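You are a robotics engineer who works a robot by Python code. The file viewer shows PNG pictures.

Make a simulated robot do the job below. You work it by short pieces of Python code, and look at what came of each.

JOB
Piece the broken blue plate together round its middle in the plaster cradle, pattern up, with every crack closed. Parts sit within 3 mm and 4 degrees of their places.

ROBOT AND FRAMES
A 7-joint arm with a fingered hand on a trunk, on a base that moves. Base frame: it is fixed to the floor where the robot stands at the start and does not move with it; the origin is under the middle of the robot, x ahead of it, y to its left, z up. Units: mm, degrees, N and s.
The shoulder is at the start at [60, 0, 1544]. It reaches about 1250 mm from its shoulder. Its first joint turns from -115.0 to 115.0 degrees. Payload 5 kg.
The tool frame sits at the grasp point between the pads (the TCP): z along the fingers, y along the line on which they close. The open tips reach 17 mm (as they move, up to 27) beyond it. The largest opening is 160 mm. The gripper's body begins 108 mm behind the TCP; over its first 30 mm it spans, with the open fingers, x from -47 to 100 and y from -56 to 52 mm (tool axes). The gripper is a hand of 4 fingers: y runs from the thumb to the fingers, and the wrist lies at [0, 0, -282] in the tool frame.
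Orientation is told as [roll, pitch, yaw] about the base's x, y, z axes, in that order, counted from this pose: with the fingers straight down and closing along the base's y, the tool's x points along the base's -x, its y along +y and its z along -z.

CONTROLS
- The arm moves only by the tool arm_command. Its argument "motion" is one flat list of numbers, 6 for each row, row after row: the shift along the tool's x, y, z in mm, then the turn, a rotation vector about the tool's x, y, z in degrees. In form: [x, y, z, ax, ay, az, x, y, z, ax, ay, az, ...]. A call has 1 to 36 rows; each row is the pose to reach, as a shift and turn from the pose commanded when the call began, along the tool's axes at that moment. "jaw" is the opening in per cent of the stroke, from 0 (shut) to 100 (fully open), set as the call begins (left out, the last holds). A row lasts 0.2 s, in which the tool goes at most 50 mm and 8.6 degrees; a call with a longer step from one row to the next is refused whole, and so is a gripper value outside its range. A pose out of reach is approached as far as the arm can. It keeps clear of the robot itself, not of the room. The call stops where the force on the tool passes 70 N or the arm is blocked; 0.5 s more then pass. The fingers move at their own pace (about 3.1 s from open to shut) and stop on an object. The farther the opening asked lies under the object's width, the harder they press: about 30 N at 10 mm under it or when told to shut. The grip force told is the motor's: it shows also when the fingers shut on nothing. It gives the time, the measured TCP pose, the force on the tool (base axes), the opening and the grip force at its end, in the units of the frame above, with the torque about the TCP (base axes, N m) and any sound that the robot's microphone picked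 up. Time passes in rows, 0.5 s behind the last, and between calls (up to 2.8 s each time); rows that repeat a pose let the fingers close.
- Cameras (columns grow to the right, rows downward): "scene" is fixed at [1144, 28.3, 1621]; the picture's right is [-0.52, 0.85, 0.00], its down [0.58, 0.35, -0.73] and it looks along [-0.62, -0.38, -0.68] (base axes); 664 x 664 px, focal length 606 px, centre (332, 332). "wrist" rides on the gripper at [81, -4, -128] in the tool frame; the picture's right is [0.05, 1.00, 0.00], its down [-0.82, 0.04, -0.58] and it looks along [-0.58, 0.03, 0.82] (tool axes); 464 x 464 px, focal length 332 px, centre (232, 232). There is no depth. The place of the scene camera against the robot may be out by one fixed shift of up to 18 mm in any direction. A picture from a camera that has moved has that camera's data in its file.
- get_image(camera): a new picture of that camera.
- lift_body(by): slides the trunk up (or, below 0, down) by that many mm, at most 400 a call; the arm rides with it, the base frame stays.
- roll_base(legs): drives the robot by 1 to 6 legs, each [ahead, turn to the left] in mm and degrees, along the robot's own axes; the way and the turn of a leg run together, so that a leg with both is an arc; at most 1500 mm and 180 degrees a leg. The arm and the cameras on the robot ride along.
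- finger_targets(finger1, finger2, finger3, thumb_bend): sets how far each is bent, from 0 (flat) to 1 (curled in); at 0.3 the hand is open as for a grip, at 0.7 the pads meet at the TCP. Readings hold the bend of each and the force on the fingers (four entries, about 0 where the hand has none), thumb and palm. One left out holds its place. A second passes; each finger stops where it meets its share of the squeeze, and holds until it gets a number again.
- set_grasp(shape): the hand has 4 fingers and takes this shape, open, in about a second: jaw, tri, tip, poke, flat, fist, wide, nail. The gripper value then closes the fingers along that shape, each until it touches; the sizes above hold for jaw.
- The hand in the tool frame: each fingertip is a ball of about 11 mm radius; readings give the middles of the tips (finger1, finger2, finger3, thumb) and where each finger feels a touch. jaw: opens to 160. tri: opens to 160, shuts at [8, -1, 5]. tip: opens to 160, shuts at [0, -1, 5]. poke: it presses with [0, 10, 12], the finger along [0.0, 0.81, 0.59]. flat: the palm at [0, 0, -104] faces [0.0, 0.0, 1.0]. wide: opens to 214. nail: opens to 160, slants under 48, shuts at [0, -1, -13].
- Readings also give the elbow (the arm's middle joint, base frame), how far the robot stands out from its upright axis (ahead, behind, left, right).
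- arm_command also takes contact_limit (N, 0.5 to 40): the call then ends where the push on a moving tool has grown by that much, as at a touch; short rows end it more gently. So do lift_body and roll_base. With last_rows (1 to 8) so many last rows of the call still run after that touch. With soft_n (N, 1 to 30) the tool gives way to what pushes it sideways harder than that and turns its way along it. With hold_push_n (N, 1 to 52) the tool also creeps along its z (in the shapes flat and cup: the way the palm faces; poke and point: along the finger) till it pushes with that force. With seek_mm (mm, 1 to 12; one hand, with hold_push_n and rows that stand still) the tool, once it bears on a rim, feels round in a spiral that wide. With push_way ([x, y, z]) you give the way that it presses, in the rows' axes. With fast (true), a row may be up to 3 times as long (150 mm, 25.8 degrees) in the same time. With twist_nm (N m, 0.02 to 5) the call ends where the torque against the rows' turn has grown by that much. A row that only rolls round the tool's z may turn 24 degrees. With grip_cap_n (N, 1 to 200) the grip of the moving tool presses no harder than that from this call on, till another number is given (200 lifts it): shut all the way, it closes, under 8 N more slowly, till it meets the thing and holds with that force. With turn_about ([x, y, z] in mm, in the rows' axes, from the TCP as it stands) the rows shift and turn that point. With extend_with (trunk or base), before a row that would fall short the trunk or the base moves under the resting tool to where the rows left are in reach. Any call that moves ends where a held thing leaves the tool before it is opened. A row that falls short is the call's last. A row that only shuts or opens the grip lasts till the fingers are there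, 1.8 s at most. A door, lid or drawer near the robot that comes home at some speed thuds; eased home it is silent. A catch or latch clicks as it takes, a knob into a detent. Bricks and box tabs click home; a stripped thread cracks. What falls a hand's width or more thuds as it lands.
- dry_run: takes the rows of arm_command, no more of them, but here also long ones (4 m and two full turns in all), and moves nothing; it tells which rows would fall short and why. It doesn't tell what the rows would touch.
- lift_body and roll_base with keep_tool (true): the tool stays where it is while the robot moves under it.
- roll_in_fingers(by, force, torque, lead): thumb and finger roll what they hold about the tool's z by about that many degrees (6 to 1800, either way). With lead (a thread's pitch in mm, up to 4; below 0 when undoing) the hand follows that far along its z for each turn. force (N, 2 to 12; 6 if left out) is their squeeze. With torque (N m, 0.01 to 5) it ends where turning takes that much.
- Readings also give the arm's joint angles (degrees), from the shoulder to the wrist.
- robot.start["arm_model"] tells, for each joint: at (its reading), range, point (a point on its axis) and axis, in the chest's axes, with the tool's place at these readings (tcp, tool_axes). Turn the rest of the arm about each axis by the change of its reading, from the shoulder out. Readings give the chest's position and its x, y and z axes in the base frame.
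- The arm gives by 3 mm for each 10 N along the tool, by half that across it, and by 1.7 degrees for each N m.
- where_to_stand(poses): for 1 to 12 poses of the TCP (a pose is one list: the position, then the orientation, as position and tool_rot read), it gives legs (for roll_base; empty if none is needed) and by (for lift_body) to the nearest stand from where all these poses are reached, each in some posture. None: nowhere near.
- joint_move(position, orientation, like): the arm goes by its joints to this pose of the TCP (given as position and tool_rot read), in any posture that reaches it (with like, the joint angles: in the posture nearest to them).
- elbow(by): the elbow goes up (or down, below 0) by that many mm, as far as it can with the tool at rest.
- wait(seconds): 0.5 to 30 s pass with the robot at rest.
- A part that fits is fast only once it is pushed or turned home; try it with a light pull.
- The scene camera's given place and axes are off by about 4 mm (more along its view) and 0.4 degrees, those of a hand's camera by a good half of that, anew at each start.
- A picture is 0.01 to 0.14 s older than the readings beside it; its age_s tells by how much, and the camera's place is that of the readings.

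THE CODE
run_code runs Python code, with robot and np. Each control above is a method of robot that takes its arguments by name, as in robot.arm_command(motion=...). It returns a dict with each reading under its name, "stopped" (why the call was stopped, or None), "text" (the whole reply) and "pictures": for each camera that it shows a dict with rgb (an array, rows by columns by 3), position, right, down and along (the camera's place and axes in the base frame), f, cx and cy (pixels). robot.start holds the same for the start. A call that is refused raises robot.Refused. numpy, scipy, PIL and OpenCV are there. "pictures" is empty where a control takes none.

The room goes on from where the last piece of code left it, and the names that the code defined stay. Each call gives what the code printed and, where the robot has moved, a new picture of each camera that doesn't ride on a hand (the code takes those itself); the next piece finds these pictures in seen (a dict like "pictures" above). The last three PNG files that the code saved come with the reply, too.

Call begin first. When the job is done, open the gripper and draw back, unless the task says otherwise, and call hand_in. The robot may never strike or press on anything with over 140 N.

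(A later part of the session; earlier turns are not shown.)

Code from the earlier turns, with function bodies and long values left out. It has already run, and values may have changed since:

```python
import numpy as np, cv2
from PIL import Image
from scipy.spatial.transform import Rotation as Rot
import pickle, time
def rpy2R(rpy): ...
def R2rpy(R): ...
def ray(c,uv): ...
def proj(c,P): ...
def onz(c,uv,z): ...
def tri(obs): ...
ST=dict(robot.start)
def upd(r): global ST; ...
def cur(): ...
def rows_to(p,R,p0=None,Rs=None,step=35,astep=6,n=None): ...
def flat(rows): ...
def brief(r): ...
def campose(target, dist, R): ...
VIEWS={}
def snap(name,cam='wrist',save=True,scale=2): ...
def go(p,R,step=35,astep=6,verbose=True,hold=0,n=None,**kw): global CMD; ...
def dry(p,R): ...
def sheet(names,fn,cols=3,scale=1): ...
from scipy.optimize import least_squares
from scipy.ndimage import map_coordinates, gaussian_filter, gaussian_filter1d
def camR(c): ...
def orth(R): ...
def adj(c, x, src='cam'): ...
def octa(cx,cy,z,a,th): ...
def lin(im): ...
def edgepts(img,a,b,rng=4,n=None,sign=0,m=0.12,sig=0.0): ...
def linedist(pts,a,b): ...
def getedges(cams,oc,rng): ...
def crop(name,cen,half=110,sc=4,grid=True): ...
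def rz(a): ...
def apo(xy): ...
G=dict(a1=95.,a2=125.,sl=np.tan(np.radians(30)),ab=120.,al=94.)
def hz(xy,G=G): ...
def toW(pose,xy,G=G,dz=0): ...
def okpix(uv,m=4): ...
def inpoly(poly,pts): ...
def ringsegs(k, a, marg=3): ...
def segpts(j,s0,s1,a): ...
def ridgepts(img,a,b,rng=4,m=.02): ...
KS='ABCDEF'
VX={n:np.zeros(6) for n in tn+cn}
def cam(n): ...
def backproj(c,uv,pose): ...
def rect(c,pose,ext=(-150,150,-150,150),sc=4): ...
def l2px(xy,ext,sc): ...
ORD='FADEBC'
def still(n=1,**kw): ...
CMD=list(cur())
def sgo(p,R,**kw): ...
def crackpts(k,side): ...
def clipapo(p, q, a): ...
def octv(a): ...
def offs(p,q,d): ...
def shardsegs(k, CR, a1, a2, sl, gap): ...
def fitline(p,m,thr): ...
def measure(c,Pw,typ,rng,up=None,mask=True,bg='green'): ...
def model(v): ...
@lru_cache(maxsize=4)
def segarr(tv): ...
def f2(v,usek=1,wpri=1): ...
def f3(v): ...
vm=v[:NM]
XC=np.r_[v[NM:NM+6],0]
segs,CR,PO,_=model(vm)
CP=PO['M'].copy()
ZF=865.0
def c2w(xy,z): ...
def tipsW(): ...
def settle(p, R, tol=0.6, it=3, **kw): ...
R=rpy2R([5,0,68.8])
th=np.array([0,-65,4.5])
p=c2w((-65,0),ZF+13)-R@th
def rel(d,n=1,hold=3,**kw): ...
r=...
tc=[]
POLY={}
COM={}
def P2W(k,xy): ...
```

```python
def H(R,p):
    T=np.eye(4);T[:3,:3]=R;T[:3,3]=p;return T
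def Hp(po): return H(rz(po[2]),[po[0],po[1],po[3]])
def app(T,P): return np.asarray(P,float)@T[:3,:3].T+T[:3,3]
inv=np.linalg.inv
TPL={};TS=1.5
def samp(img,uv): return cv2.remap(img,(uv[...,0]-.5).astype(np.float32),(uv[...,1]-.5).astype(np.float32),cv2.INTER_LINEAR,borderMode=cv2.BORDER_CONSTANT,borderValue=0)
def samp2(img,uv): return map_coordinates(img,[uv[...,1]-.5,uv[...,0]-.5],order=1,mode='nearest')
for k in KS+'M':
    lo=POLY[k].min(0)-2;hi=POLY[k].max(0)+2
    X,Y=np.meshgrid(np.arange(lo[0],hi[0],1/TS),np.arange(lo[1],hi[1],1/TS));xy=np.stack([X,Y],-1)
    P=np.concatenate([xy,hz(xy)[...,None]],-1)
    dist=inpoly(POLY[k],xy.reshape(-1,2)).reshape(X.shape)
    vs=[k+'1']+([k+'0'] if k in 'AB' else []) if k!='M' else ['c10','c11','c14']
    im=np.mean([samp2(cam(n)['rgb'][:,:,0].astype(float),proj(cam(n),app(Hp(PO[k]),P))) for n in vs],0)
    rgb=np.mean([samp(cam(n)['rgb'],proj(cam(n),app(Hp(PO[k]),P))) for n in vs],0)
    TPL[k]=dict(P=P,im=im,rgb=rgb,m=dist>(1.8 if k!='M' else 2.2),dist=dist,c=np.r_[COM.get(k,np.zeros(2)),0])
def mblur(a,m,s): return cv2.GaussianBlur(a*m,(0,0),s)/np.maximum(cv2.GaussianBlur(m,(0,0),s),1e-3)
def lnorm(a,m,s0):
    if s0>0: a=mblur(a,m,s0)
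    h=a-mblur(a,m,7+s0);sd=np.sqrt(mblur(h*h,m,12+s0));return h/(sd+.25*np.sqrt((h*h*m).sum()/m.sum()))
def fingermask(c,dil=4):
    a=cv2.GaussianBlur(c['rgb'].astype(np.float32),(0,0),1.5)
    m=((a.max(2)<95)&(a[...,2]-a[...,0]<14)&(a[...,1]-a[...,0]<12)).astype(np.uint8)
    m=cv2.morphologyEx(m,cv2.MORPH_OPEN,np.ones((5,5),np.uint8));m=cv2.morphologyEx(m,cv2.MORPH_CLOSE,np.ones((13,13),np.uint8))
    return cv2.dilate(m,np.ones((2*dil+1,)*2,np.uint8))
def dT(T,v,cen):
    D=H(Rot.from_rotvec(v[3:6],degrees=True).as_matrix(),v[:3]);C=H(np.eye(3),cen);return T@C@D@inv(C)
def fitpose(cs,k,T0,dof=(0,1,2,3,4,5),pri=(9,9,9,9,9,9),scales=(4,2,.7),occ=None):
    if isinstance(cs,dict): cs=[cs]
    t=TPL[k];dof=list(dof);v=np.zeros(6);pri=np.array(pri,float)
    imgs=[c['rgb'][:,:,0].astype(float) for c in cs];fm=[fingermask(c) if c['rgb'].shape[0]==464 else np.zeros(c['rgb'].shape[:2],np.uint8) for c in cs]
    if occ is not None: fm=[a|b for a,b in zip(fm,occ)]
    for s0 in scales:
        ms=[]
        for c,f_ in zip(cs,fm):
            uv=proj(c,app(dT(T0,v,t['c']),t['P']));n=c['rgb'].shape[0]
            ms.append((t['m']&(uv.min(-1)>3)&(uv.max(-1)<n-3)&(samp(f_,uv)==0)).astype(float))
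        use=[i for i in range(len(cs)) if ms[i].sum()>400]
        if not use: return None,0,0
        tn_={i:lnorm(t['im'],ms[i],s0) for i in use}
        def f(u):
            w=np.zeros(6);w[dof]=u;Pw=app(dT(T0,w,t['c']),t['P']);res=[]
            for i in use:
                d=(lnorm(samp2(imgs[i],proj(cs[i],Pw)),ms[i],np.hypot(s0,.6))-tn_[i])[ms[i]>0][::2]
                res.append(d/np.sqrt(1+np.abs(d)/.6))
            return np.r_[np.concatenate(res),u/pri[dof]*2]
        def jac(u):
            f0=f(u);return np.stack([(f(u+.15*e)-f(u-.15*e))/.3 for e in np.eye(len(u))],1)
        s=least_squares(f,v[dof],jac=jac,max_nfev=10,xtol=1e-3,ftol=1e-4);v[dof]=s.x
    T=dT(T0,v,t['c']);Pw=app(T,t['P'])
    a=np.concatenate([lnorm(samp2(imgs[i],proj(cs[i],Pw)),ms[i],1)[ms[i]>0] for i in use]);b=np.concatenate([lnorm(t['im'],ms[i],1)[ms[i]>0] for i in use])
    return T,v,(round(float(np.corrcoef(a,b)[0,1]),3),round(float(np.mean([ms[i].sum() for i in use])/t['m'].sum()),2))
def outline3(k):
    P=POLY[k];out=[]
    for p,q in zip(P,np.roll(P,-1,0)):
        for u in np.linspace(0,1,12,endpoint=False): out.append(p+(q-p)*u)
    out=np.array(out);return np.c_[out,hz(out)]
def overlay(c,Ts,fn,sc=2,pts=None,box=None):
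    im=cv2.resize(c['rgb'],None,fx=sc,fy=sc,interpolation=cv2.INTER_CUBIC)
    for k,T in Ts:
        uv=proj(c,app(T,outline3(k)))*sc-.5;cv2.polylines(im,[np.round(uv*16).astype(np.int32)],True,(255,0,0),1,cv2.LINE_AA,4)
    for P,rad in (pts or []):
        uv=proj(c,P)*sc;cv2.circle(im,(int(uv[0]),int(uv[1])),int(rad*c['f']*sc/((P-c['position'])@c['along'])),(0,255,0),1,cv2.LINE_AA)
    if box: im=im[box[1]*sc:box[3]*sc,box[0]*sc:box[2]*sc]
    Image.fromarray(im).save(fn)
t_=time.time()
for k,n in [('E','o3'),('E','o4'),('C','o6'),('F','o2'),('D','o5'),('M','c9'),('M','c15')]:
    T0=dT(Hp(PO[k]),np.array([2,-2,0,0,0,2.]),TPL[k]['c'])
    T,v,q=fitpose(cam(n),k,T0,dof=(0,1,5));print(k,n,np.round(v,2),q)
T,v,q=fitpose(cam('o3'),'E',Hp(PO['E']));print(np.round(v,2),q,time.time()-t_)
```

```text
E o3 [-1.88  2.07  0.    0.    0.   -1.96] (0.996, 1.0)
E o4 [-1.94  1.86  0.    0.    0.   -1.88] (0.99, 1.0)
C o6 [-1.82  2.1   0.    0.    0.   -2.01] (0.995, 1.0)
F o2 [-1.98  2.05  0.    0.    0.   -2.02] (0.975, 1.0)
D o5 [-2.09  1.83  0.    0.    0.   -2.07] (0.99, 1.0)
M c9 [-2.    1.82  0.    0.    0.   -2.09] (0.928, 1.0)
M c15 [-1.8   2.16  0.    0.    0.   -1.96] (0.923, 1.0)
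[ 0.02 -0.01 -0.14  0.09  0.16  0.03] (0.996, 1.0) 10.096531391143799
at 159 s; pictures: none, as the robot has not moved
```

```python
PHI={'E':190,'F':-1,'D':127,'A':67.5,'B':242,'C':301}
DDIR={'E':188.5,'F':4,'D':128,'A':53,'B':243,'C':298}
def grip(k,e=2.3,ef=12.0):
    ph=np.radians(PHI[k]);u=np.array([np.cos(ph),np.sin(ph)]);w=np.array([-u[1],u[0]]) # tool x = +w (left of outward)
    lat=COM[k]@w
    if k=='A': lat=-1.0
    ss=np.arange(0,175,.1)
    def dist(l): return inpoly(POLY[k],l*w+ss[:,None]*u)
    d=dist(lat);st=ss[np.argmax(d>-12.8)]
    sf=[ss[len(ss)-1-np.argmax(dist(lat+x)[::-1]>-11)] for x in (30,0,-30)]
    smid=(st+13+np.mean([max(sf),np.median(sf)])-11)/2
    L=np.mean(sf)-st;roll=np.degrees(np.arcsin((ef-e+2.4)/L))
    R=rpy2R([roll,0,PHI[k]-90])
    yt=(st-smid)/np.cos(np.radians(roll))
    p=np.r_[lat*w+st*u,e]-R@np.array([0,yt,4.4])
    half=max(-(yt+13),max(sf)-smid-11)
    return H(R,p),dict(st=st,sf=sf,lat=lat,roll=roll,width=np.mean(sf)-st-24,open=2*(half+5.5),yt=yt)
for k in KS: print(k,{a:np.round(b,1) for a,b in grip(k)[1].items()})
print(rpy2R([0,0,0-90])[:,0])
def Tcur(): p,R=cur();return H(R,p)
def goT(T,**kw): return sgo(T[:3,3],T[:3,:3],**kw)
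def up(T,z): T=T.copy();T[2,3]+=z;return T
def wsnap(n): snap(n,save=False);return cam(n)
k='E';Tg,gi=grip(k);TG=Hp(PO[k])@Tg
sgo(CMD[0]*[1,1,0]+[0,0,990],CMD[1])
goT(up(TG,130),jaw=gi['open']/1.6)
r=goT(up(TG,45),step=25,hold=2);print(r['joint angles'],r['fingertips'])
c=wsnap('Eh');T,v,q=fitpose(c,k,Hp(PO[k]),dof=(0,1,5));print(np.round(v,2),q)
T6,v,q=fitpose(c,k,Hp(PO[k]));print(np.round(v,2),q)
overlay(c,[(k,T)],'x1.png',pts=[(P,r_) for P,r_ in zip(tipsW(),(11,11,11,13))])
```

```text
A {'st': np.float64(18.0), 'sf': array([140.8, 151.9, 140. ]), 'lat': np.float64(-1.0), 'roll': np.float64(5.5), 'width': np.float64(102.2), 'open': np.float64(126.4), 'yt': np.float64(-65.5)}
B {'st': np.float64(17.6), 'sf': array([141.4, 149.2, 140. ]), 'lat': np.float64(4.9), 'roll': np.float64(5.5), 'width': np.float64(101.9), 'open': np.float64(122.5), 'yt': np.float64(-65.2)}
C {'st': np.float64(17.1), 'sf': array([138.1, 145.6, 146.7]), 'lat': np.float64(-0.0), 'roll': np.float64(5.5), 'width': np.float64(102.4), 'open': np.float64(117.2), 'yt': np.float64(-65.8)}
D {'st': np.float64(20.0), 'sf': array([138.2, 142.4, 146.6]), 'lat': np.float64(1.6), 'roll': np.float64(5.7), 'width': np.float64(98.4), 'open': np.float64(115.7), 'yt': np.float64(-63.6)}
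E {'st': np.float64(18.5), 'sf': array([148. , 142.7, 137.4]), 'lat': np.float64(-4.1), 'roll': np.float64(5.6), 'width': np.float64(100.2), 'open': np.float64(119.1), 'yt': np.float64(-64.7)}
F {'st': np.float64(19.0), 'sf': array([140.7, 141.2, 141.7]), 'lat': np.float64(3.5), 'roll': np.float64(5.7), 'width': np.float64(98.2), 'open': np.float64(110.1), 'yt': np.float64(-62.5)}
[-2.22044605e-16  1.00000000e+00  0.00000000e+00]
p=[599.0, -58.6, 989.6] rpy=[4.9, 0.1, 69.0] F=[-0.3, 0.2, 1.2] T=[0.02, -0.02, 0.02] w=103.4 g=0.1 stop=None | err [-1.9 -0.9 -0.4] [ 0.  -0.   0.2]
p=[772.0, -622.3, 983.8] rpy=[6.0, -0.4, 80.5] F=[0.2, 0.6, -0.1] T=[-0.04, 0.0, 0.0] w=117.7 g=0.1 stop=None | err [ 0.2  1.7 -6.1] [ 0.46  0.34 -0.01]
p=[772.4, -623.6, 901.3] rpy=[5.8, -0.2, 80.6] F=[0.3, -1.2, -0.8] T=[-0.01, 0.01, 0.0] w=117.7 g=0.2 stop=None | err [ 0.6  0.4 -3.6] [0.23 0.17 0.09]
[40.9, 82.5, 53.6, 63.6, 115.6, -67.8, 0.3] [[29.8, 70.5, 6.8], [0.9, 70.7, 6.7], [-30.1, 69.7, 7.4], [-0.1, -72.1, 4.1]]
[ 0.62 -0.79  0.    0.    0.    0.18] (0.963, 1.0)
[ 0.31 -0.19 -1.61 -0.    0.57  0.23] (0.974, 1.0)
at 164 s; pictures: scene, x1.png
```

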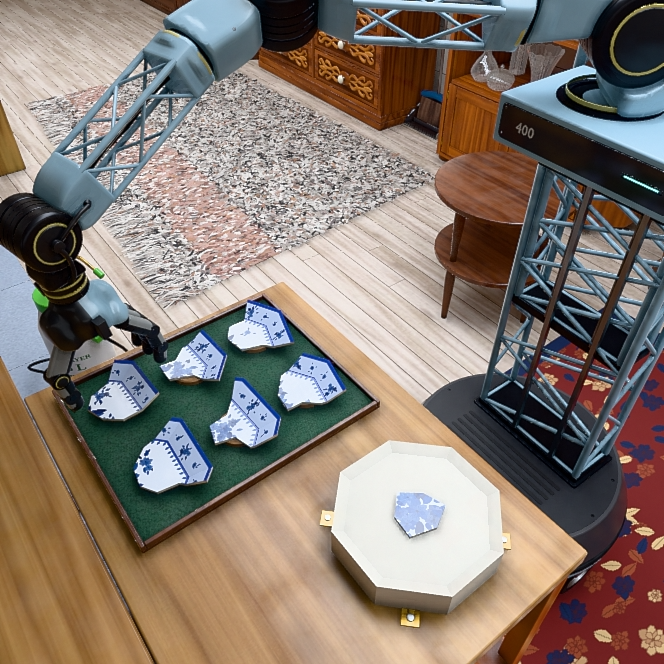

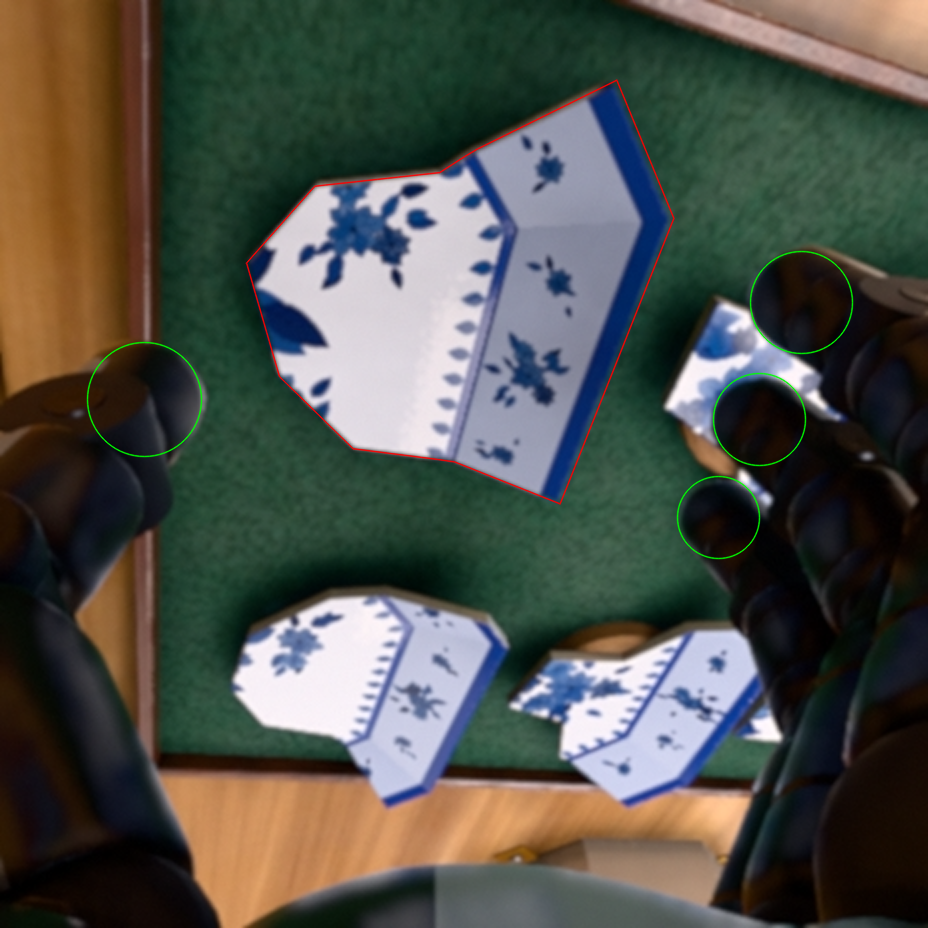

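```python
def relfit(k,Tinit,name,dof=(0,1,2,3,4,5),pri=(9,9,9,.3,.3,9),scales=(3,.7)):
    c=wsnap(name);T,v,q=fitpose(c,k,Tinit,dof=dof,pri=pri,scales=scales);return c,T,v,q
def tipsP(T):  # tips in shard frame
    return app(inv(T),tipsW())
def tiprep(k,T):
    P=tipsP(T);d=-inpoly(POLY[k],P[:,:2])-np.array([11,11,11,13]);print('tip gaps',np.round(d,1),'tip z',np.round(P[:,2],1))
Tg,gi=grip(k,e=2.0,ef=13.5);TG=Hp(PO[k])@Tg
goT(up(TG,18),step=10,hold=2);settle(up(TG,18)[:3,3],TG[:3,:3],tol=.8)
c,T,v,q=relfit(k,Hp(PO[k]),'Eh2');print(np.round(v,2),q);tiprep(k,T)
r=go(CMD[0]-[0,0,14],CMD[1],step=3,contact_limit=3,hold=2)
c,T,v,q=relfit(k,Hp(PO[k]),'Eh3');print(np.round(v,2),q);tiprep(k,T)
overlay(c,[(k,T)],'x1.png',pts=[(P,r_) for P,r_ in zip(tipsW(),(11,11,11,13))])
```

```text
p=[770.9, -624.5, 874.5] rpy=[6.6, -0.3, 80.6] F=[0.0, 0.7, -0.1] T=[-0.01, -0.01, 0.02] w=117.7 g=0.1 stop=None | err [-0.9 -0.4 -4.1] [0.32 0.12 0.09]
settled [-1.5 -0.3  0.3] [-0.22 -0.09  0.09] [0.5, -0.6, -0.3]
[-0.49  0.13 -0.38  0.03  0.15  0.14] (0.93, 1.0)
tip gaps [ 6.2 11.3 15.8  5.8] tip z [33.3 33.3 32.3 20.5]
p=[769.4, -623.8, 864.2] rpy=[6.3, 0.2, 80.6] F=[-0.7, -0.7, 0.5] T=[0.01, 0.02, -0.03] w=117.7 g=0.1 stop=None | err [-1.3  2.2 -3. ] [0.08 0.02 0.27]
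[-1.54  0.03 -1.15  0.05  0.18  0.14] (0.92, 1.0)
tip gaps [ 6.1 11.3 15.8  5.9] tip z [19.3 19.3 18.3  6.6]
at 169 s; pictures: scene, x1.png
```

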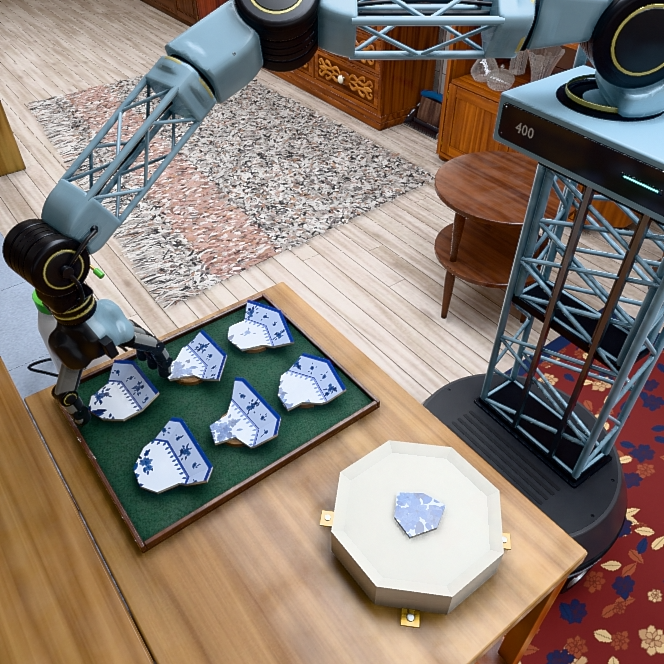

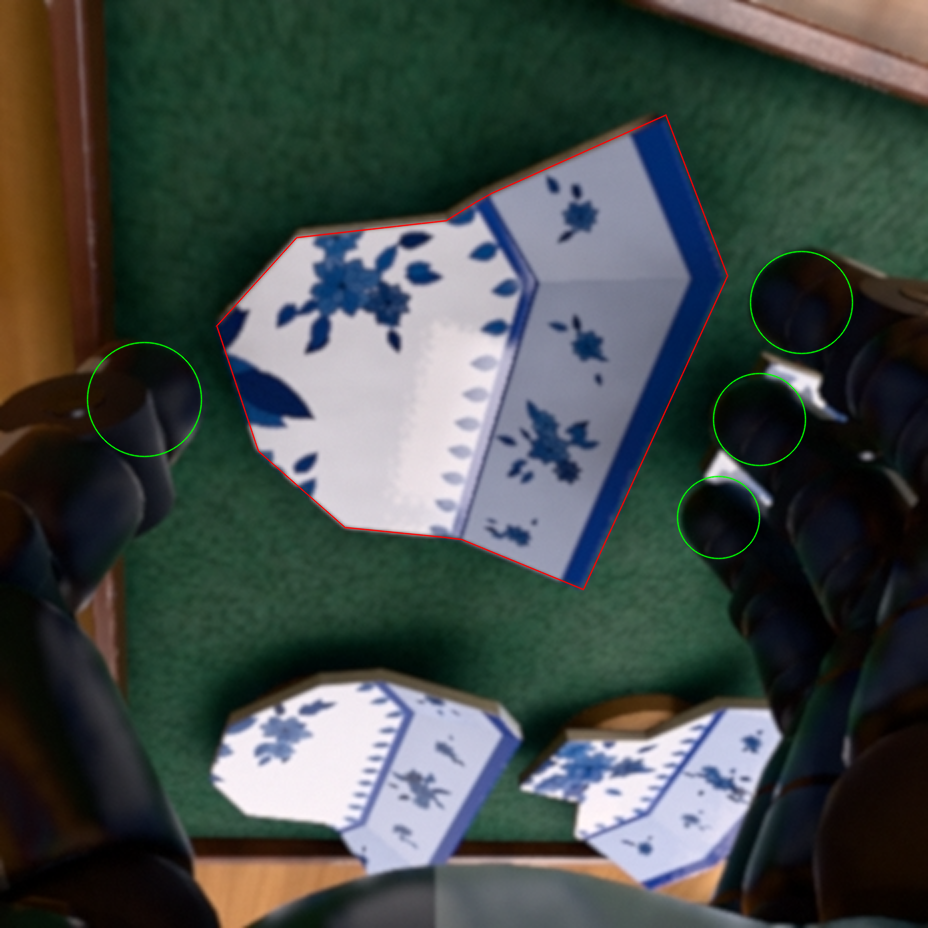

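```python
r=go(CMD[0]-[0,0,4.8],CMD[1],step=1.7,contact_limit=3,hold=2);print(r['finger forces'])
c,T,v,q=relfit(k,Hp(PO[k]),'Eh4');print(np.round(v,2),q);tiprep(k,T)
def close(j,cap=10,n=10):
    r=still(n,jaw=j,grip_cap_n=cap);print(brief(r),r['finger forces'],r['fingertips'],r.get('touch'));return r
if not r['stopped']:
    r=close(50)
    c,T,v,q=relfit(k,Hp(PO[k]),'Eg',pri=(9,)*6);print(np.round(v,2),q);tiprep(k,T)
    overlay(c,[(k,T)],'x1.png',pts=[(P,r_) for P,r_ in zip(tipsW(),(11,11,11,13))])
```

```text
p=[770.2, -626.2, 861.0] rpy=[6.3, 0.2, 80.6] F=[-0.3, -0.6, -0.3] T=[-0.02, -0.01, 0.03] w=117.7 g=0.1 stop=None | err [-0.5 -0.2 -1.4] [0.08 0.02 0.27]
[0.0, 0.0, 0.1, 0.1, 0.0, 0.0]
[ 0.29 -0.86 -0.26  0.07  0.19  0.15] (0.918, 1.0)
tip gaps [ 6.4 11.6 16.   5.3] tip z [15.2 15.2 14.2  2.5]
p=[769.6, -625.9, 862.4] rpy=[5.8, 0.2, 80.5] F=[0.1, 0.6, 4.1] T=[0.0, -0.17, -0.02] w=92.7 g=9.9 stop=None [3.8, 3.3, 1.1, 0.0, 7.1, 0.0] [[30.4, 59.0, 7.3], [1.1, 54.5, 7.0], [-29.9, 53.2, 6.9], [0.7, -61.3, 3.5]] [[31.0, 49.6, 6.0], [0.6, 47.2, 6.1], [-29.1, 43.4, 6.2], [2.7, -54.6, 10.2]]
[-0.8  -3.43  0.39  0.2   1.41  3.54] (0.932, 0.99)
tip gaps [-2.8 -4.  -1.8 -4.8] tip z [12.8 12.4 12.1  6.9]
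at 173 s; pictures: scene, x1.png
```

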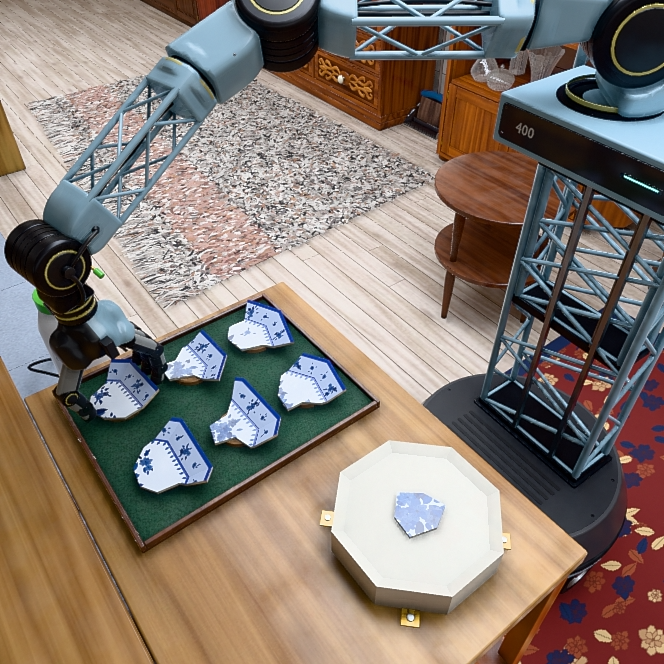

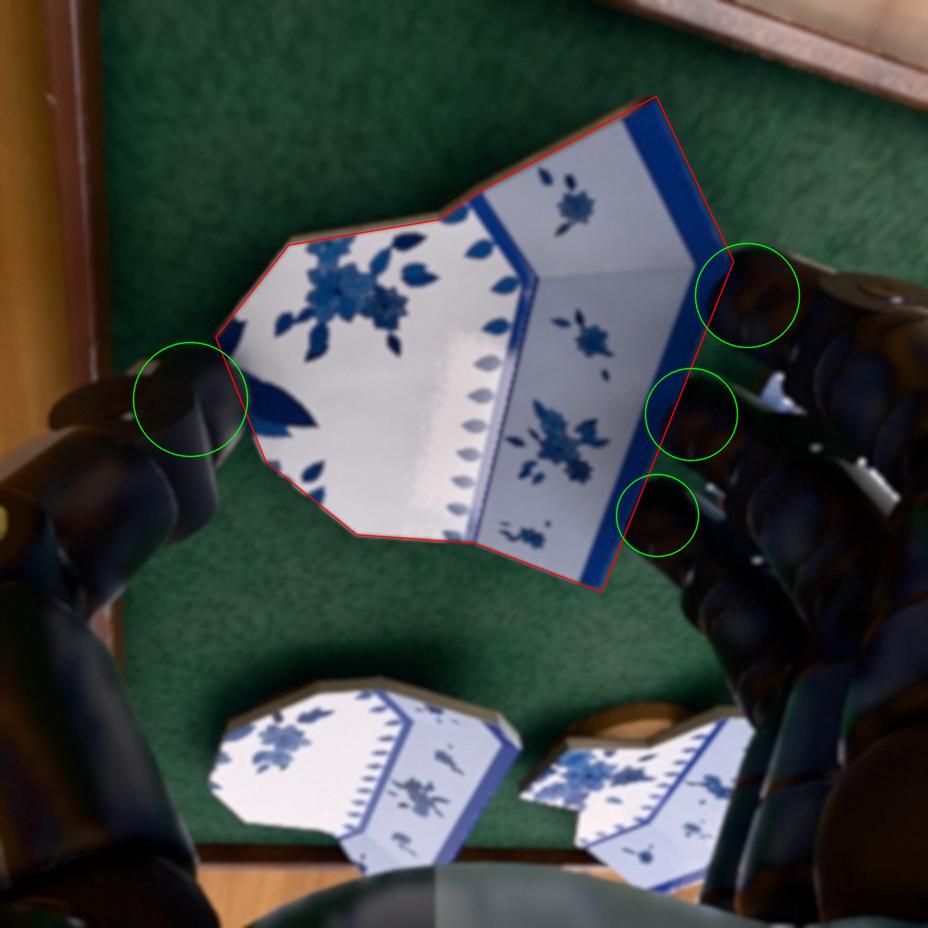

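```python
def inhand(k,Tprev,name,pri=(9,)*6,scales=(3,.7)):
    c=wsnap(name);T,v,q=fitpose(c,k,Tcur()@Tprev,pri=pri,scales=scales)
    Th=inv(Tcur())@T
    print(name,'d',np.round(v,1),q,'tilt',np.round(Rot.from_matrix(T[:3,:3]).as_euler('xyz',degrees=True),1),'com',np.round(app(T,TPL[k]['c']),1));tiprep(k,T)
    return c,T,Th
Th=inv(Tcur())@T
for i in range(3):
    r=rel([0,0,2.],hold=2);print(brief(r),r['finger forces'],r.get('touch'))
    c,T,Th=inhand(k,Th,'Eg%d'%i)
    if r['stopped']: break
overlay(c,[(k,T)],'x1.png',pts=[(P,r_) for P,r_ in zip(tipsW(),(11,11,11,13))])
```

```text
p=[769.5, -625.1, 864.8] rpy=[5.8, 0.2, 80.4] F=[-1.3, 0.0, 5.1] T=[-0.06, -0.23, -0.02] w=80.3 g=5.1 stop=None [4.1, 3.6, 1.7, 0.1, 9.5, 0.0] [[30.5, 44.6, 6.6], [1.8, 41.4, 5.6], [-29.6, 38.4, 6.3], [3.5, -57.4, 15.8]]
Eg0 d [ 4.9  0.8 -0.9 -0.2  2.6  0.5] (0.988, 0.95) tilt [  0.1   4.  -15.6] com [ 769.  -625.8  848.8]
tip gaps [ -1.8  -2.4  -3.1 -18. ] tip z [12.2 11.3 11.8 10.1]
p=[769.3, -625.2, 865.1] rpy=[5.9, 0.2, 80.4] F=[-1.9, -0.2, 3.6] T=[-0.02, -0.14, -0.02] w=81.0 g=2.6 stop=None [1.9, 1.3, 0.3, 0.0, 4.2, 0.1] [[30.9, 44.0, 6.2], [1.1, 41.4, 6.1], [-29.2, 37.6, 5.2], [1.3, -57.2, 15.5]]
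Eg1 d [ 0.8  0.1 -0.1  0.3  0.1  0. ] (0.989, 0.95) tilt [  0.4   4.2 -15.5] com [ 769.5 -626.   848.9]
tip gaps [ -1.   -1.6  -2.3 -17.8] tip z [12.4 11.4 11.7 10.1]
p=[769.6, -624.9, 865.2] rpy=[6.2, 0.1, 80.6] F=[-0.4, -0.3, -0.9] T=[0.0, -0.01, 0.02] w=81.1 g=2.4 stop=None [1.5, 0.9, 0.1, 0.1, 3.0, 0.0] [[30.9, 42.4, 6.7], [1.4, 40.1, 6.0], None, [5.7, -61.1, 17.1]]
Eg2 d [ 0.7 -0.1 -0.8 -1.2 -0.   0. ] (0.988, 0.95) tilt [ -0.7   4.5 -15.3] com [ 770.3 -625.9  848.1]
tip gaps [ -2.2  -2.   -1.7 -18.5] tip z [12.5 13.2 13.1 11. ]
at 175 s; pictures: scene, x1.png
```

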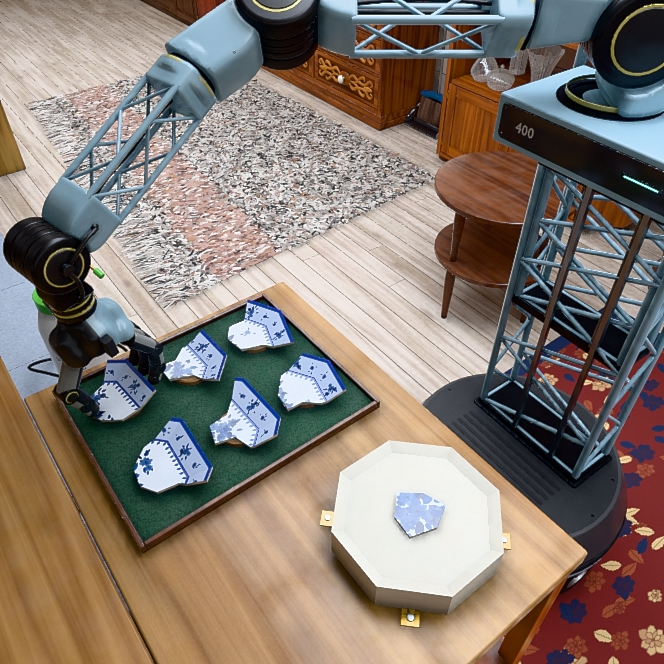

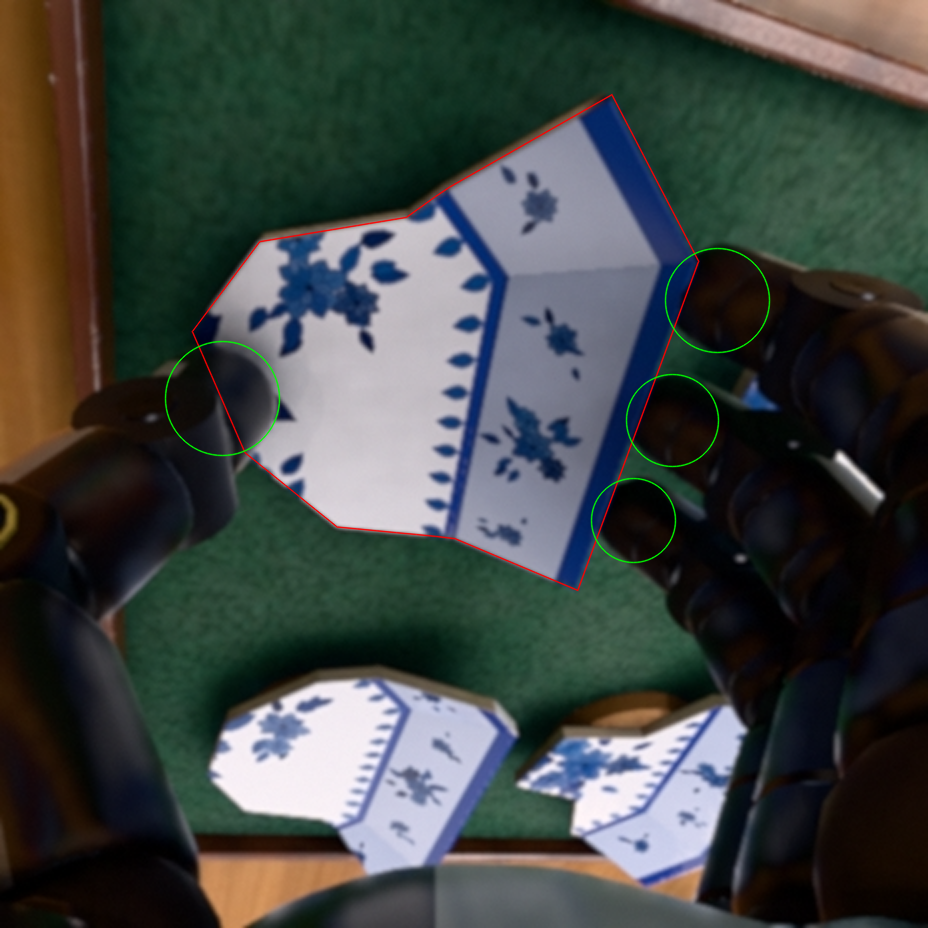

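```python
print(ST['bend'])
r=upd(robot.finger_targets(finger1=.43,finger2=.43,finger3=.43));print(brief(r),r['bend'],r['finger forces'],r['fingertips'],r.get('touch'))
r=rel([0,0,12],n=6,hold=1);print(brief(r),r['finger forces'],r['fingertips'])
r=still(6,jaw=76);print(brief(r),r['fingertips'])
c=wsnap('Er');T,v,q=fitpose(c,k,dT(Hp(PO[k]),np.array([-6,-3,0,0,0,4.]),TPL[k]['c']),pri=(9,)*6);print(np.round(v,1),q,Rot.from_matrix(T[:3,:3]).as_euler('xyz',degrees=True),app(T,TPL[k]['c']));tiprep(k,T)
overlay(c,[(k,T)],'x1.png',pts=[(P,r_) for P,r_ in zip(tipsW(),(11,11,11,13))])
```

```text
[0.49, 0.51, 0.52, 0.49]
p=[768.5, -625.6, 868.0] rpy=[6.1, 0.1, 80.7] F=[-0.1, -0.4, 2.6] T=[-0.01, -0.11, -0.01] w=108.0 g=1.4 stop=None [0.43, 0.44, 0.43, 0.47] [0.0, 0.1, 0.1, 0.0, 1.9, 0.0] [[29.8, 64.0, 6.0], [0.8, 63.5, 7.3], [-30.1, 63.8, 6.1], [0.8, -54.4, 4.4]] [None, None, None, [1.9, -58.5, 15.7]]
p=[770.7, -625.6, 878.6] rpy=[6.3, 0.3, 80.7] F=[0.4, -0.2, 0.1] T=[0.0, -0.02, 0.04] w=108.6 g=0.2 stop=None [0.0, 0.0, 0.0, 0.0, 0.0, 0.0] [[29.8, 64.0, 6.0], [-0.1, 64.3, 7.0], [-30.1, 63.8, 6.1], [0.3, -55.2, 3.1]]
p=[770.6, -625.5, 878.5] rpy=[6.3, 0.3, 80.7] F=[0.4, -0.2, -0.5] T=[0.02, -0.02, 0.04] w=120.0 g=0.0 stop=None [[29.6, 71.8, 5.5], [-0.4, 70.5, 6.3], [-29.8, 70.9, 6.7], [0.1, -73.9, 3.5]]
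[10.4  0.5 -0.5 -0.1  0.6  0.4] (0.956, 1.0) [ -0.12644664   0.57444037 -15.10719223] [ 769.51057505 -626.15429301  846.46066099]
tip gaps [14.5 16.3 19.7  2.9] tip z [33.8 32.8 32.3 21.2]
at 180 s; pictures: scene, x1.png
```

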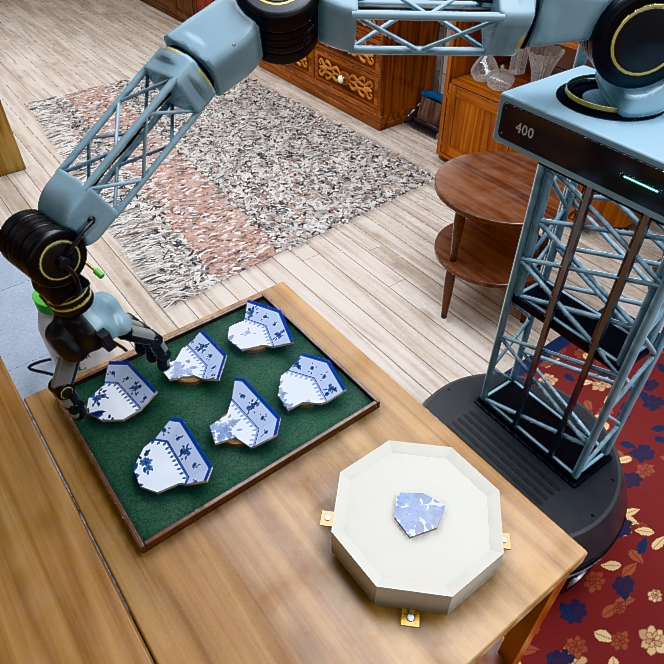

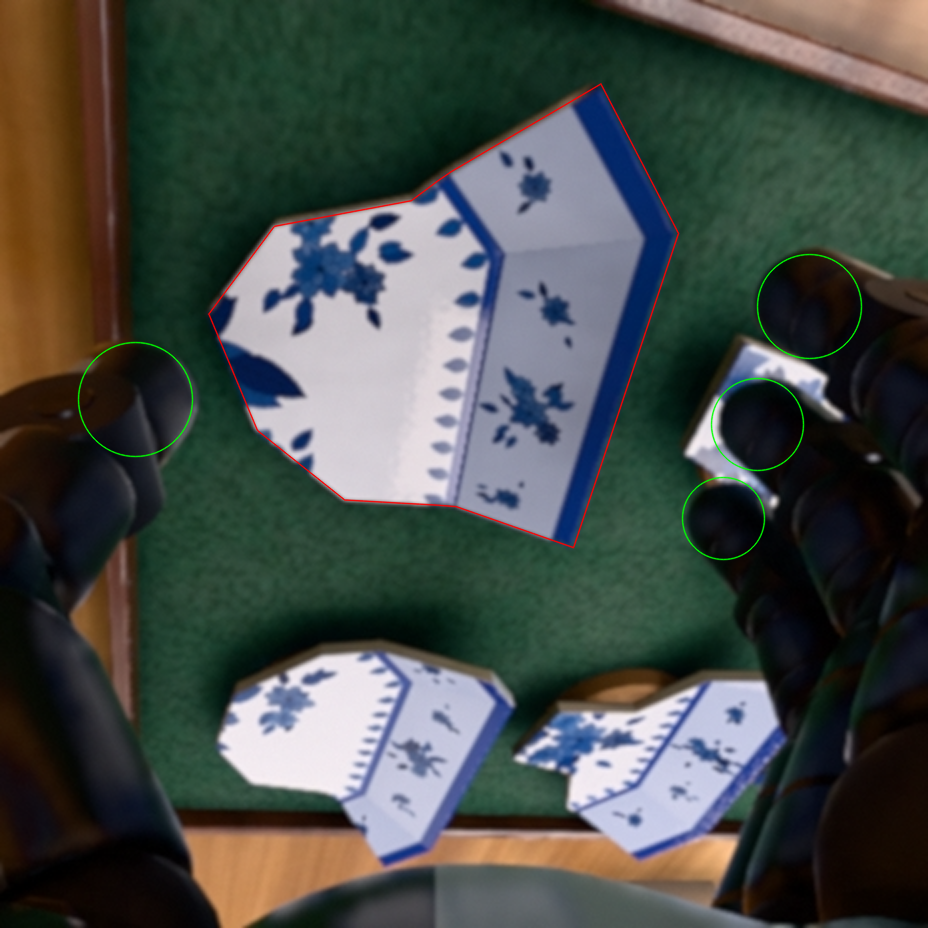

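```python
def flatT(T,z=None):
    yaw=np.degrees(np.arctan2(T[1,0],T[0,0]));return yaw
def level(k,T,z):
    cm=app(T,TPL[k]['c']);R=rz(flatT(T));return H(R,np.r_[cm[:2],z]-R@TPL[k]['c'])
TE=level('E',T,847.0)
im=[cv2.resize(VIEWS[n]['rgb'][0:464,0:116],None,fx=3,fy=3,interpolation=cv2.INTER_CUBIC) for n in ('Eh','Eh2','Er','Eh4')]
im=(np.clip(np.hstack(im)/255.,0,1)**.6*255).astype(np.uint8)
Image.fromarray(im).save('x1.png')
Image.fromarray((np.clip(crop('E1',(232,125),60,8)/255.,0,1)**.6*255).astype(np.uint8)).save('x2.png')
```

```text
at 180 s; pictures: x1.png, x2.png
```

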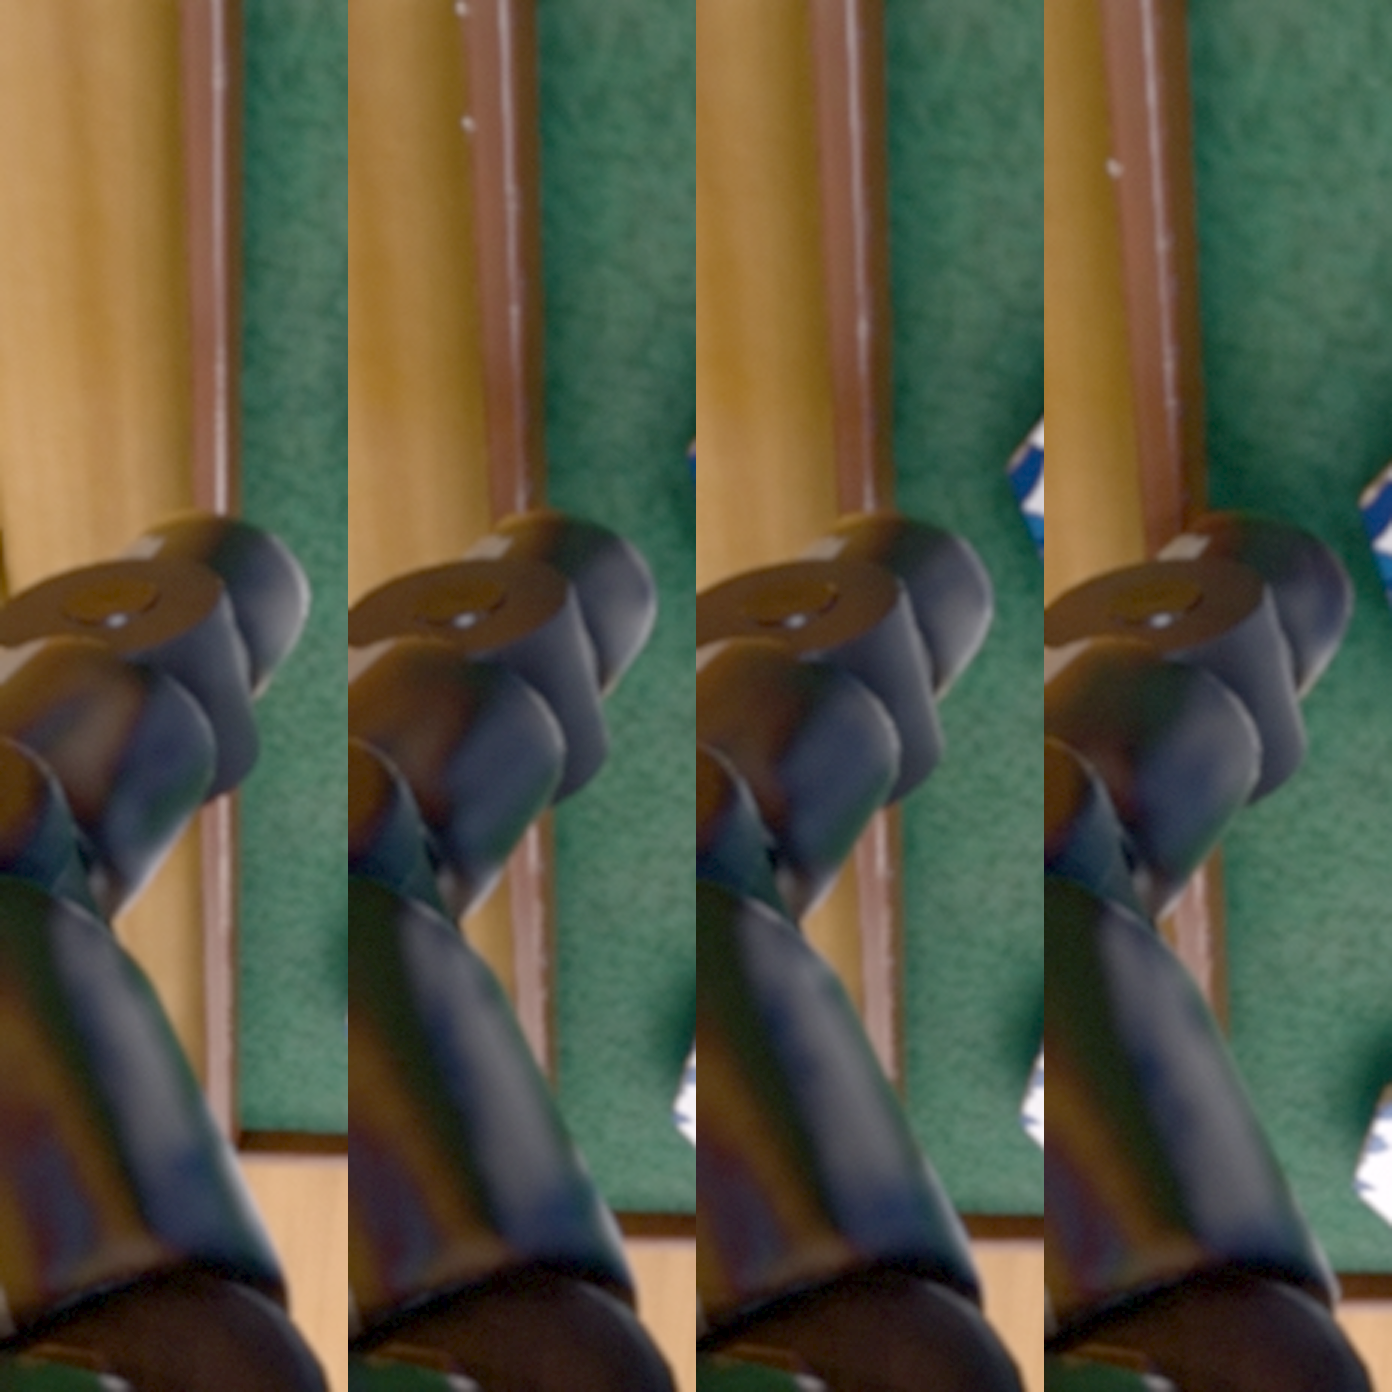

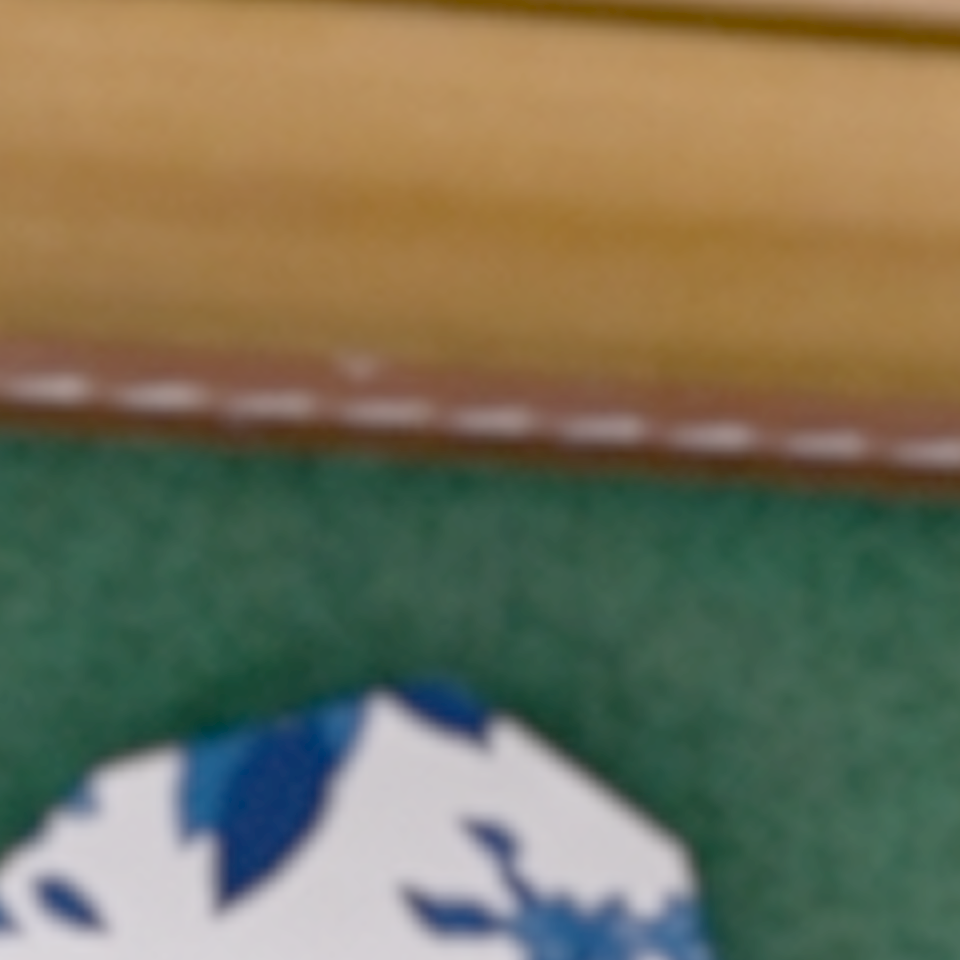

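```python
uo=np.array([np.cos(np.radians(-21.3)),np.sin(np.radians(-21.3))])
mE=app(TE,np.r_[(CR[3][0]+CR[4][0])/2,0]);print('inner edge',mE[:2]@uo)
obs={'foot':[('Eh',(242/3,100)),('Eh4',((1198-1044)/3,100)),('E1',(172+480/8,65+465/8)),('t0',(250,412.5))],'top':[('Eh',(221/3,100)),('Eh4',((1167-1044)/3,100)),('E1',(172+480/8,65+420/8)),('t1',(250,377.5))]}
for nm,l in obs.items():
    for z in (820,824,828,832,836,840): print(nm,z,[round(float(onz(cam(n),np.array(u),z)[:2]@uo),1) for n,u in l])
# felt height from texture between two views
def zscan(n1,n2,cen,zs,half=14):
    X,Y=np.meshgrid(np.arange(-half,half,.5),np.arange(-half,half,.5));out=[]
    for z in zs:
        P=np.stack([X+cen[0],Y+cen[1],np.full_like(X,z)],-1);a=[samp2(cam(n)['rgb'][:,:,1].astype(float),proj(cam(n),P)) for n in (n1,n2)]
        a=[cv2.GaussianBlur(x,(0,0),1.5)-cv2.GaussianBlur(x,(0,0),8) for x in a];out.append(np.corrcoef(a[0].ravel(),a[1].ravel())[0,1])
    return zs[np.argmax(out)],round(max(out),2)
for n1,n2 in [('E1','Eh'),('F1','Eh'),('E1','o4')]: print(zscan(n1,n2,(810,-555),np.arange(812,840,.5)))
```

```text
inner edge 998.3771732772022
foot 820 [1030.0, 1031.2, 1030.6, 1022.5]
foot 824 [1029.0, 1029.9, 1029.4, 1020.3]
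foot 828 [1028.0, 1028.7, 1028.1, 1018.1]
foot 832 [1027.0, 1027.5, 1026.8, 1015.9]
foot 836 [1026.1, 1026.2, 1025.5, 1013.7]
foot 840 [1025.1, 1025.0, 1024.2, 1011.6]
top 820 [1033.8, 1035.6, 1035.4, 1044.0]
top 824 [1032.7, 1034.2, 1034.0, 1040.1]
top 828 [1031.6, 1032.9, 1032.7, 1036.3]
top 832 [1030.6, 1031.5, 1031.3, 1032.4]
top 836 [1029.5, 1030.2, 1030.0, 1028.6]
top 840 [1028.5, 1028.8, 1028.6, 1024.7]
(np.float64(830.0), np.float64(0.48))
(np.float64(829.0), np.float64(0.34))
(np.float64(833.5), np.float64(0.24))
at 180 s; pictures: none, as the robot has not moved
```

```python
PHI['E']=185
Tg,gi=grip(k,e=-3.2,ef=14.5);print(gi);TG=TE@Tg
goT(up(TG,20),step=8,hold=4,jaw=(gi['open']-1)/1.6);settle(up(TG,20)[:3,3],TG[:3,:3],tol=.8)
c,T,v,q=relfit(k,TE,'Eh5');print(np.round(v,2),q);tiprep(k,T)
r=go(CMD[0]-[0,0,15],CMD[1],step=3,contact_limit=3,hold=2)
c,T,v,q=relfit(k,TE,'Eh6');print(np.round(v,2),q);tiprep(k,T)
def mf(r): return np.array(r.get('mean force',r['contact_force']))
def lower(maxd,st=1.,flim=1.2):
    d=0
    while d<maxd-1e-6:
        s_=min(st,maxd-d);r=rel([0,0,-s_],hold=3);d+=s_
        print('  z',r['position'][2],mf(r),r['finger forces'],r.get('touch'))
        if mf(r)[2]>flim or max(r['finger forces'])>flim+99: return True
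    return False
lower(min(6,tipsP(T)[3,2]+3.8))
c,T,v,q=relfit(k,TE,'Eh7');print(np.round(v,2),q);tiprep(k,T)
overlay(c,[(k,T)],'x1.png',pts=[(P,r_) for P,r_ in zip(tipsW(),(11,11,11,13))])
```

```text
{'st': np.float64(17.3), 'sf': [np.float64(144.70000000000002), np.float64(142.1), np.float64(139.4)], 'lat': np.float64(3.571279534344252), 'roll': np.float64(9.270791788109733), 'width': np.float64(100.7666666666667), 'open': np.float64(115.70000000000002), 'yt': np.float64(-64.89769561570014)}
p=[776.0, -626.9, 876.9] rpy=[9.2, 0.0, 80.1] F=[0.9, -0.2, 0.6] T=[0.05, 0.0, -0.02] w=114.1 g=0.1 stop=None | err [-1.1  0.6 -1.7] [-0.01 -0.07  0.21]
settled [ 0.  -0.4  0.4] [-0.01 -0.07  0.21] [0.0, 0.1, 0.5]
[-1.42 -0.38 -0.06  0.06  0.21 -0.17] (0.907, 1.0)
tip gaps [2.7 4.6 6.9 6.1] tip z [36.1 36.5 35.3 16.8]
p=[777.5, -627.0, 863.9] rpy=[9.1, 0.0, 80.1] F=[-0.3, 0.7, 1.3] T=[-0.02, 0.0, 0.0] w=114.8 g=0.0 stop=None | err [-1.1  1.  -2.2] [-0.03 -0.17  0.21]
[-0.51 -0.09 -0.6   0.06  0.22 -0.21] (0.917, 1.0)
tip gaps [3.4 5.3 7.6 4.4] tip z [21.4 21.8 20.6  2.8]
  z 863.6 [-1.55  1.03  1.57] [0.0, 0.0, 0.1, 0.1, 3.5, 0.0] [None, None, None, [8.2, -77.0, 14.1]]
[-0.51 -0.16 -0.41  0.11  0.23 -0.19] (0.919, 1.0)
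tip gaps [3.2 5.1 7.5 4.5] tip z [20.8 21.3 20.2  2.3]
at 185 s; pictures: scene, x1.png
```

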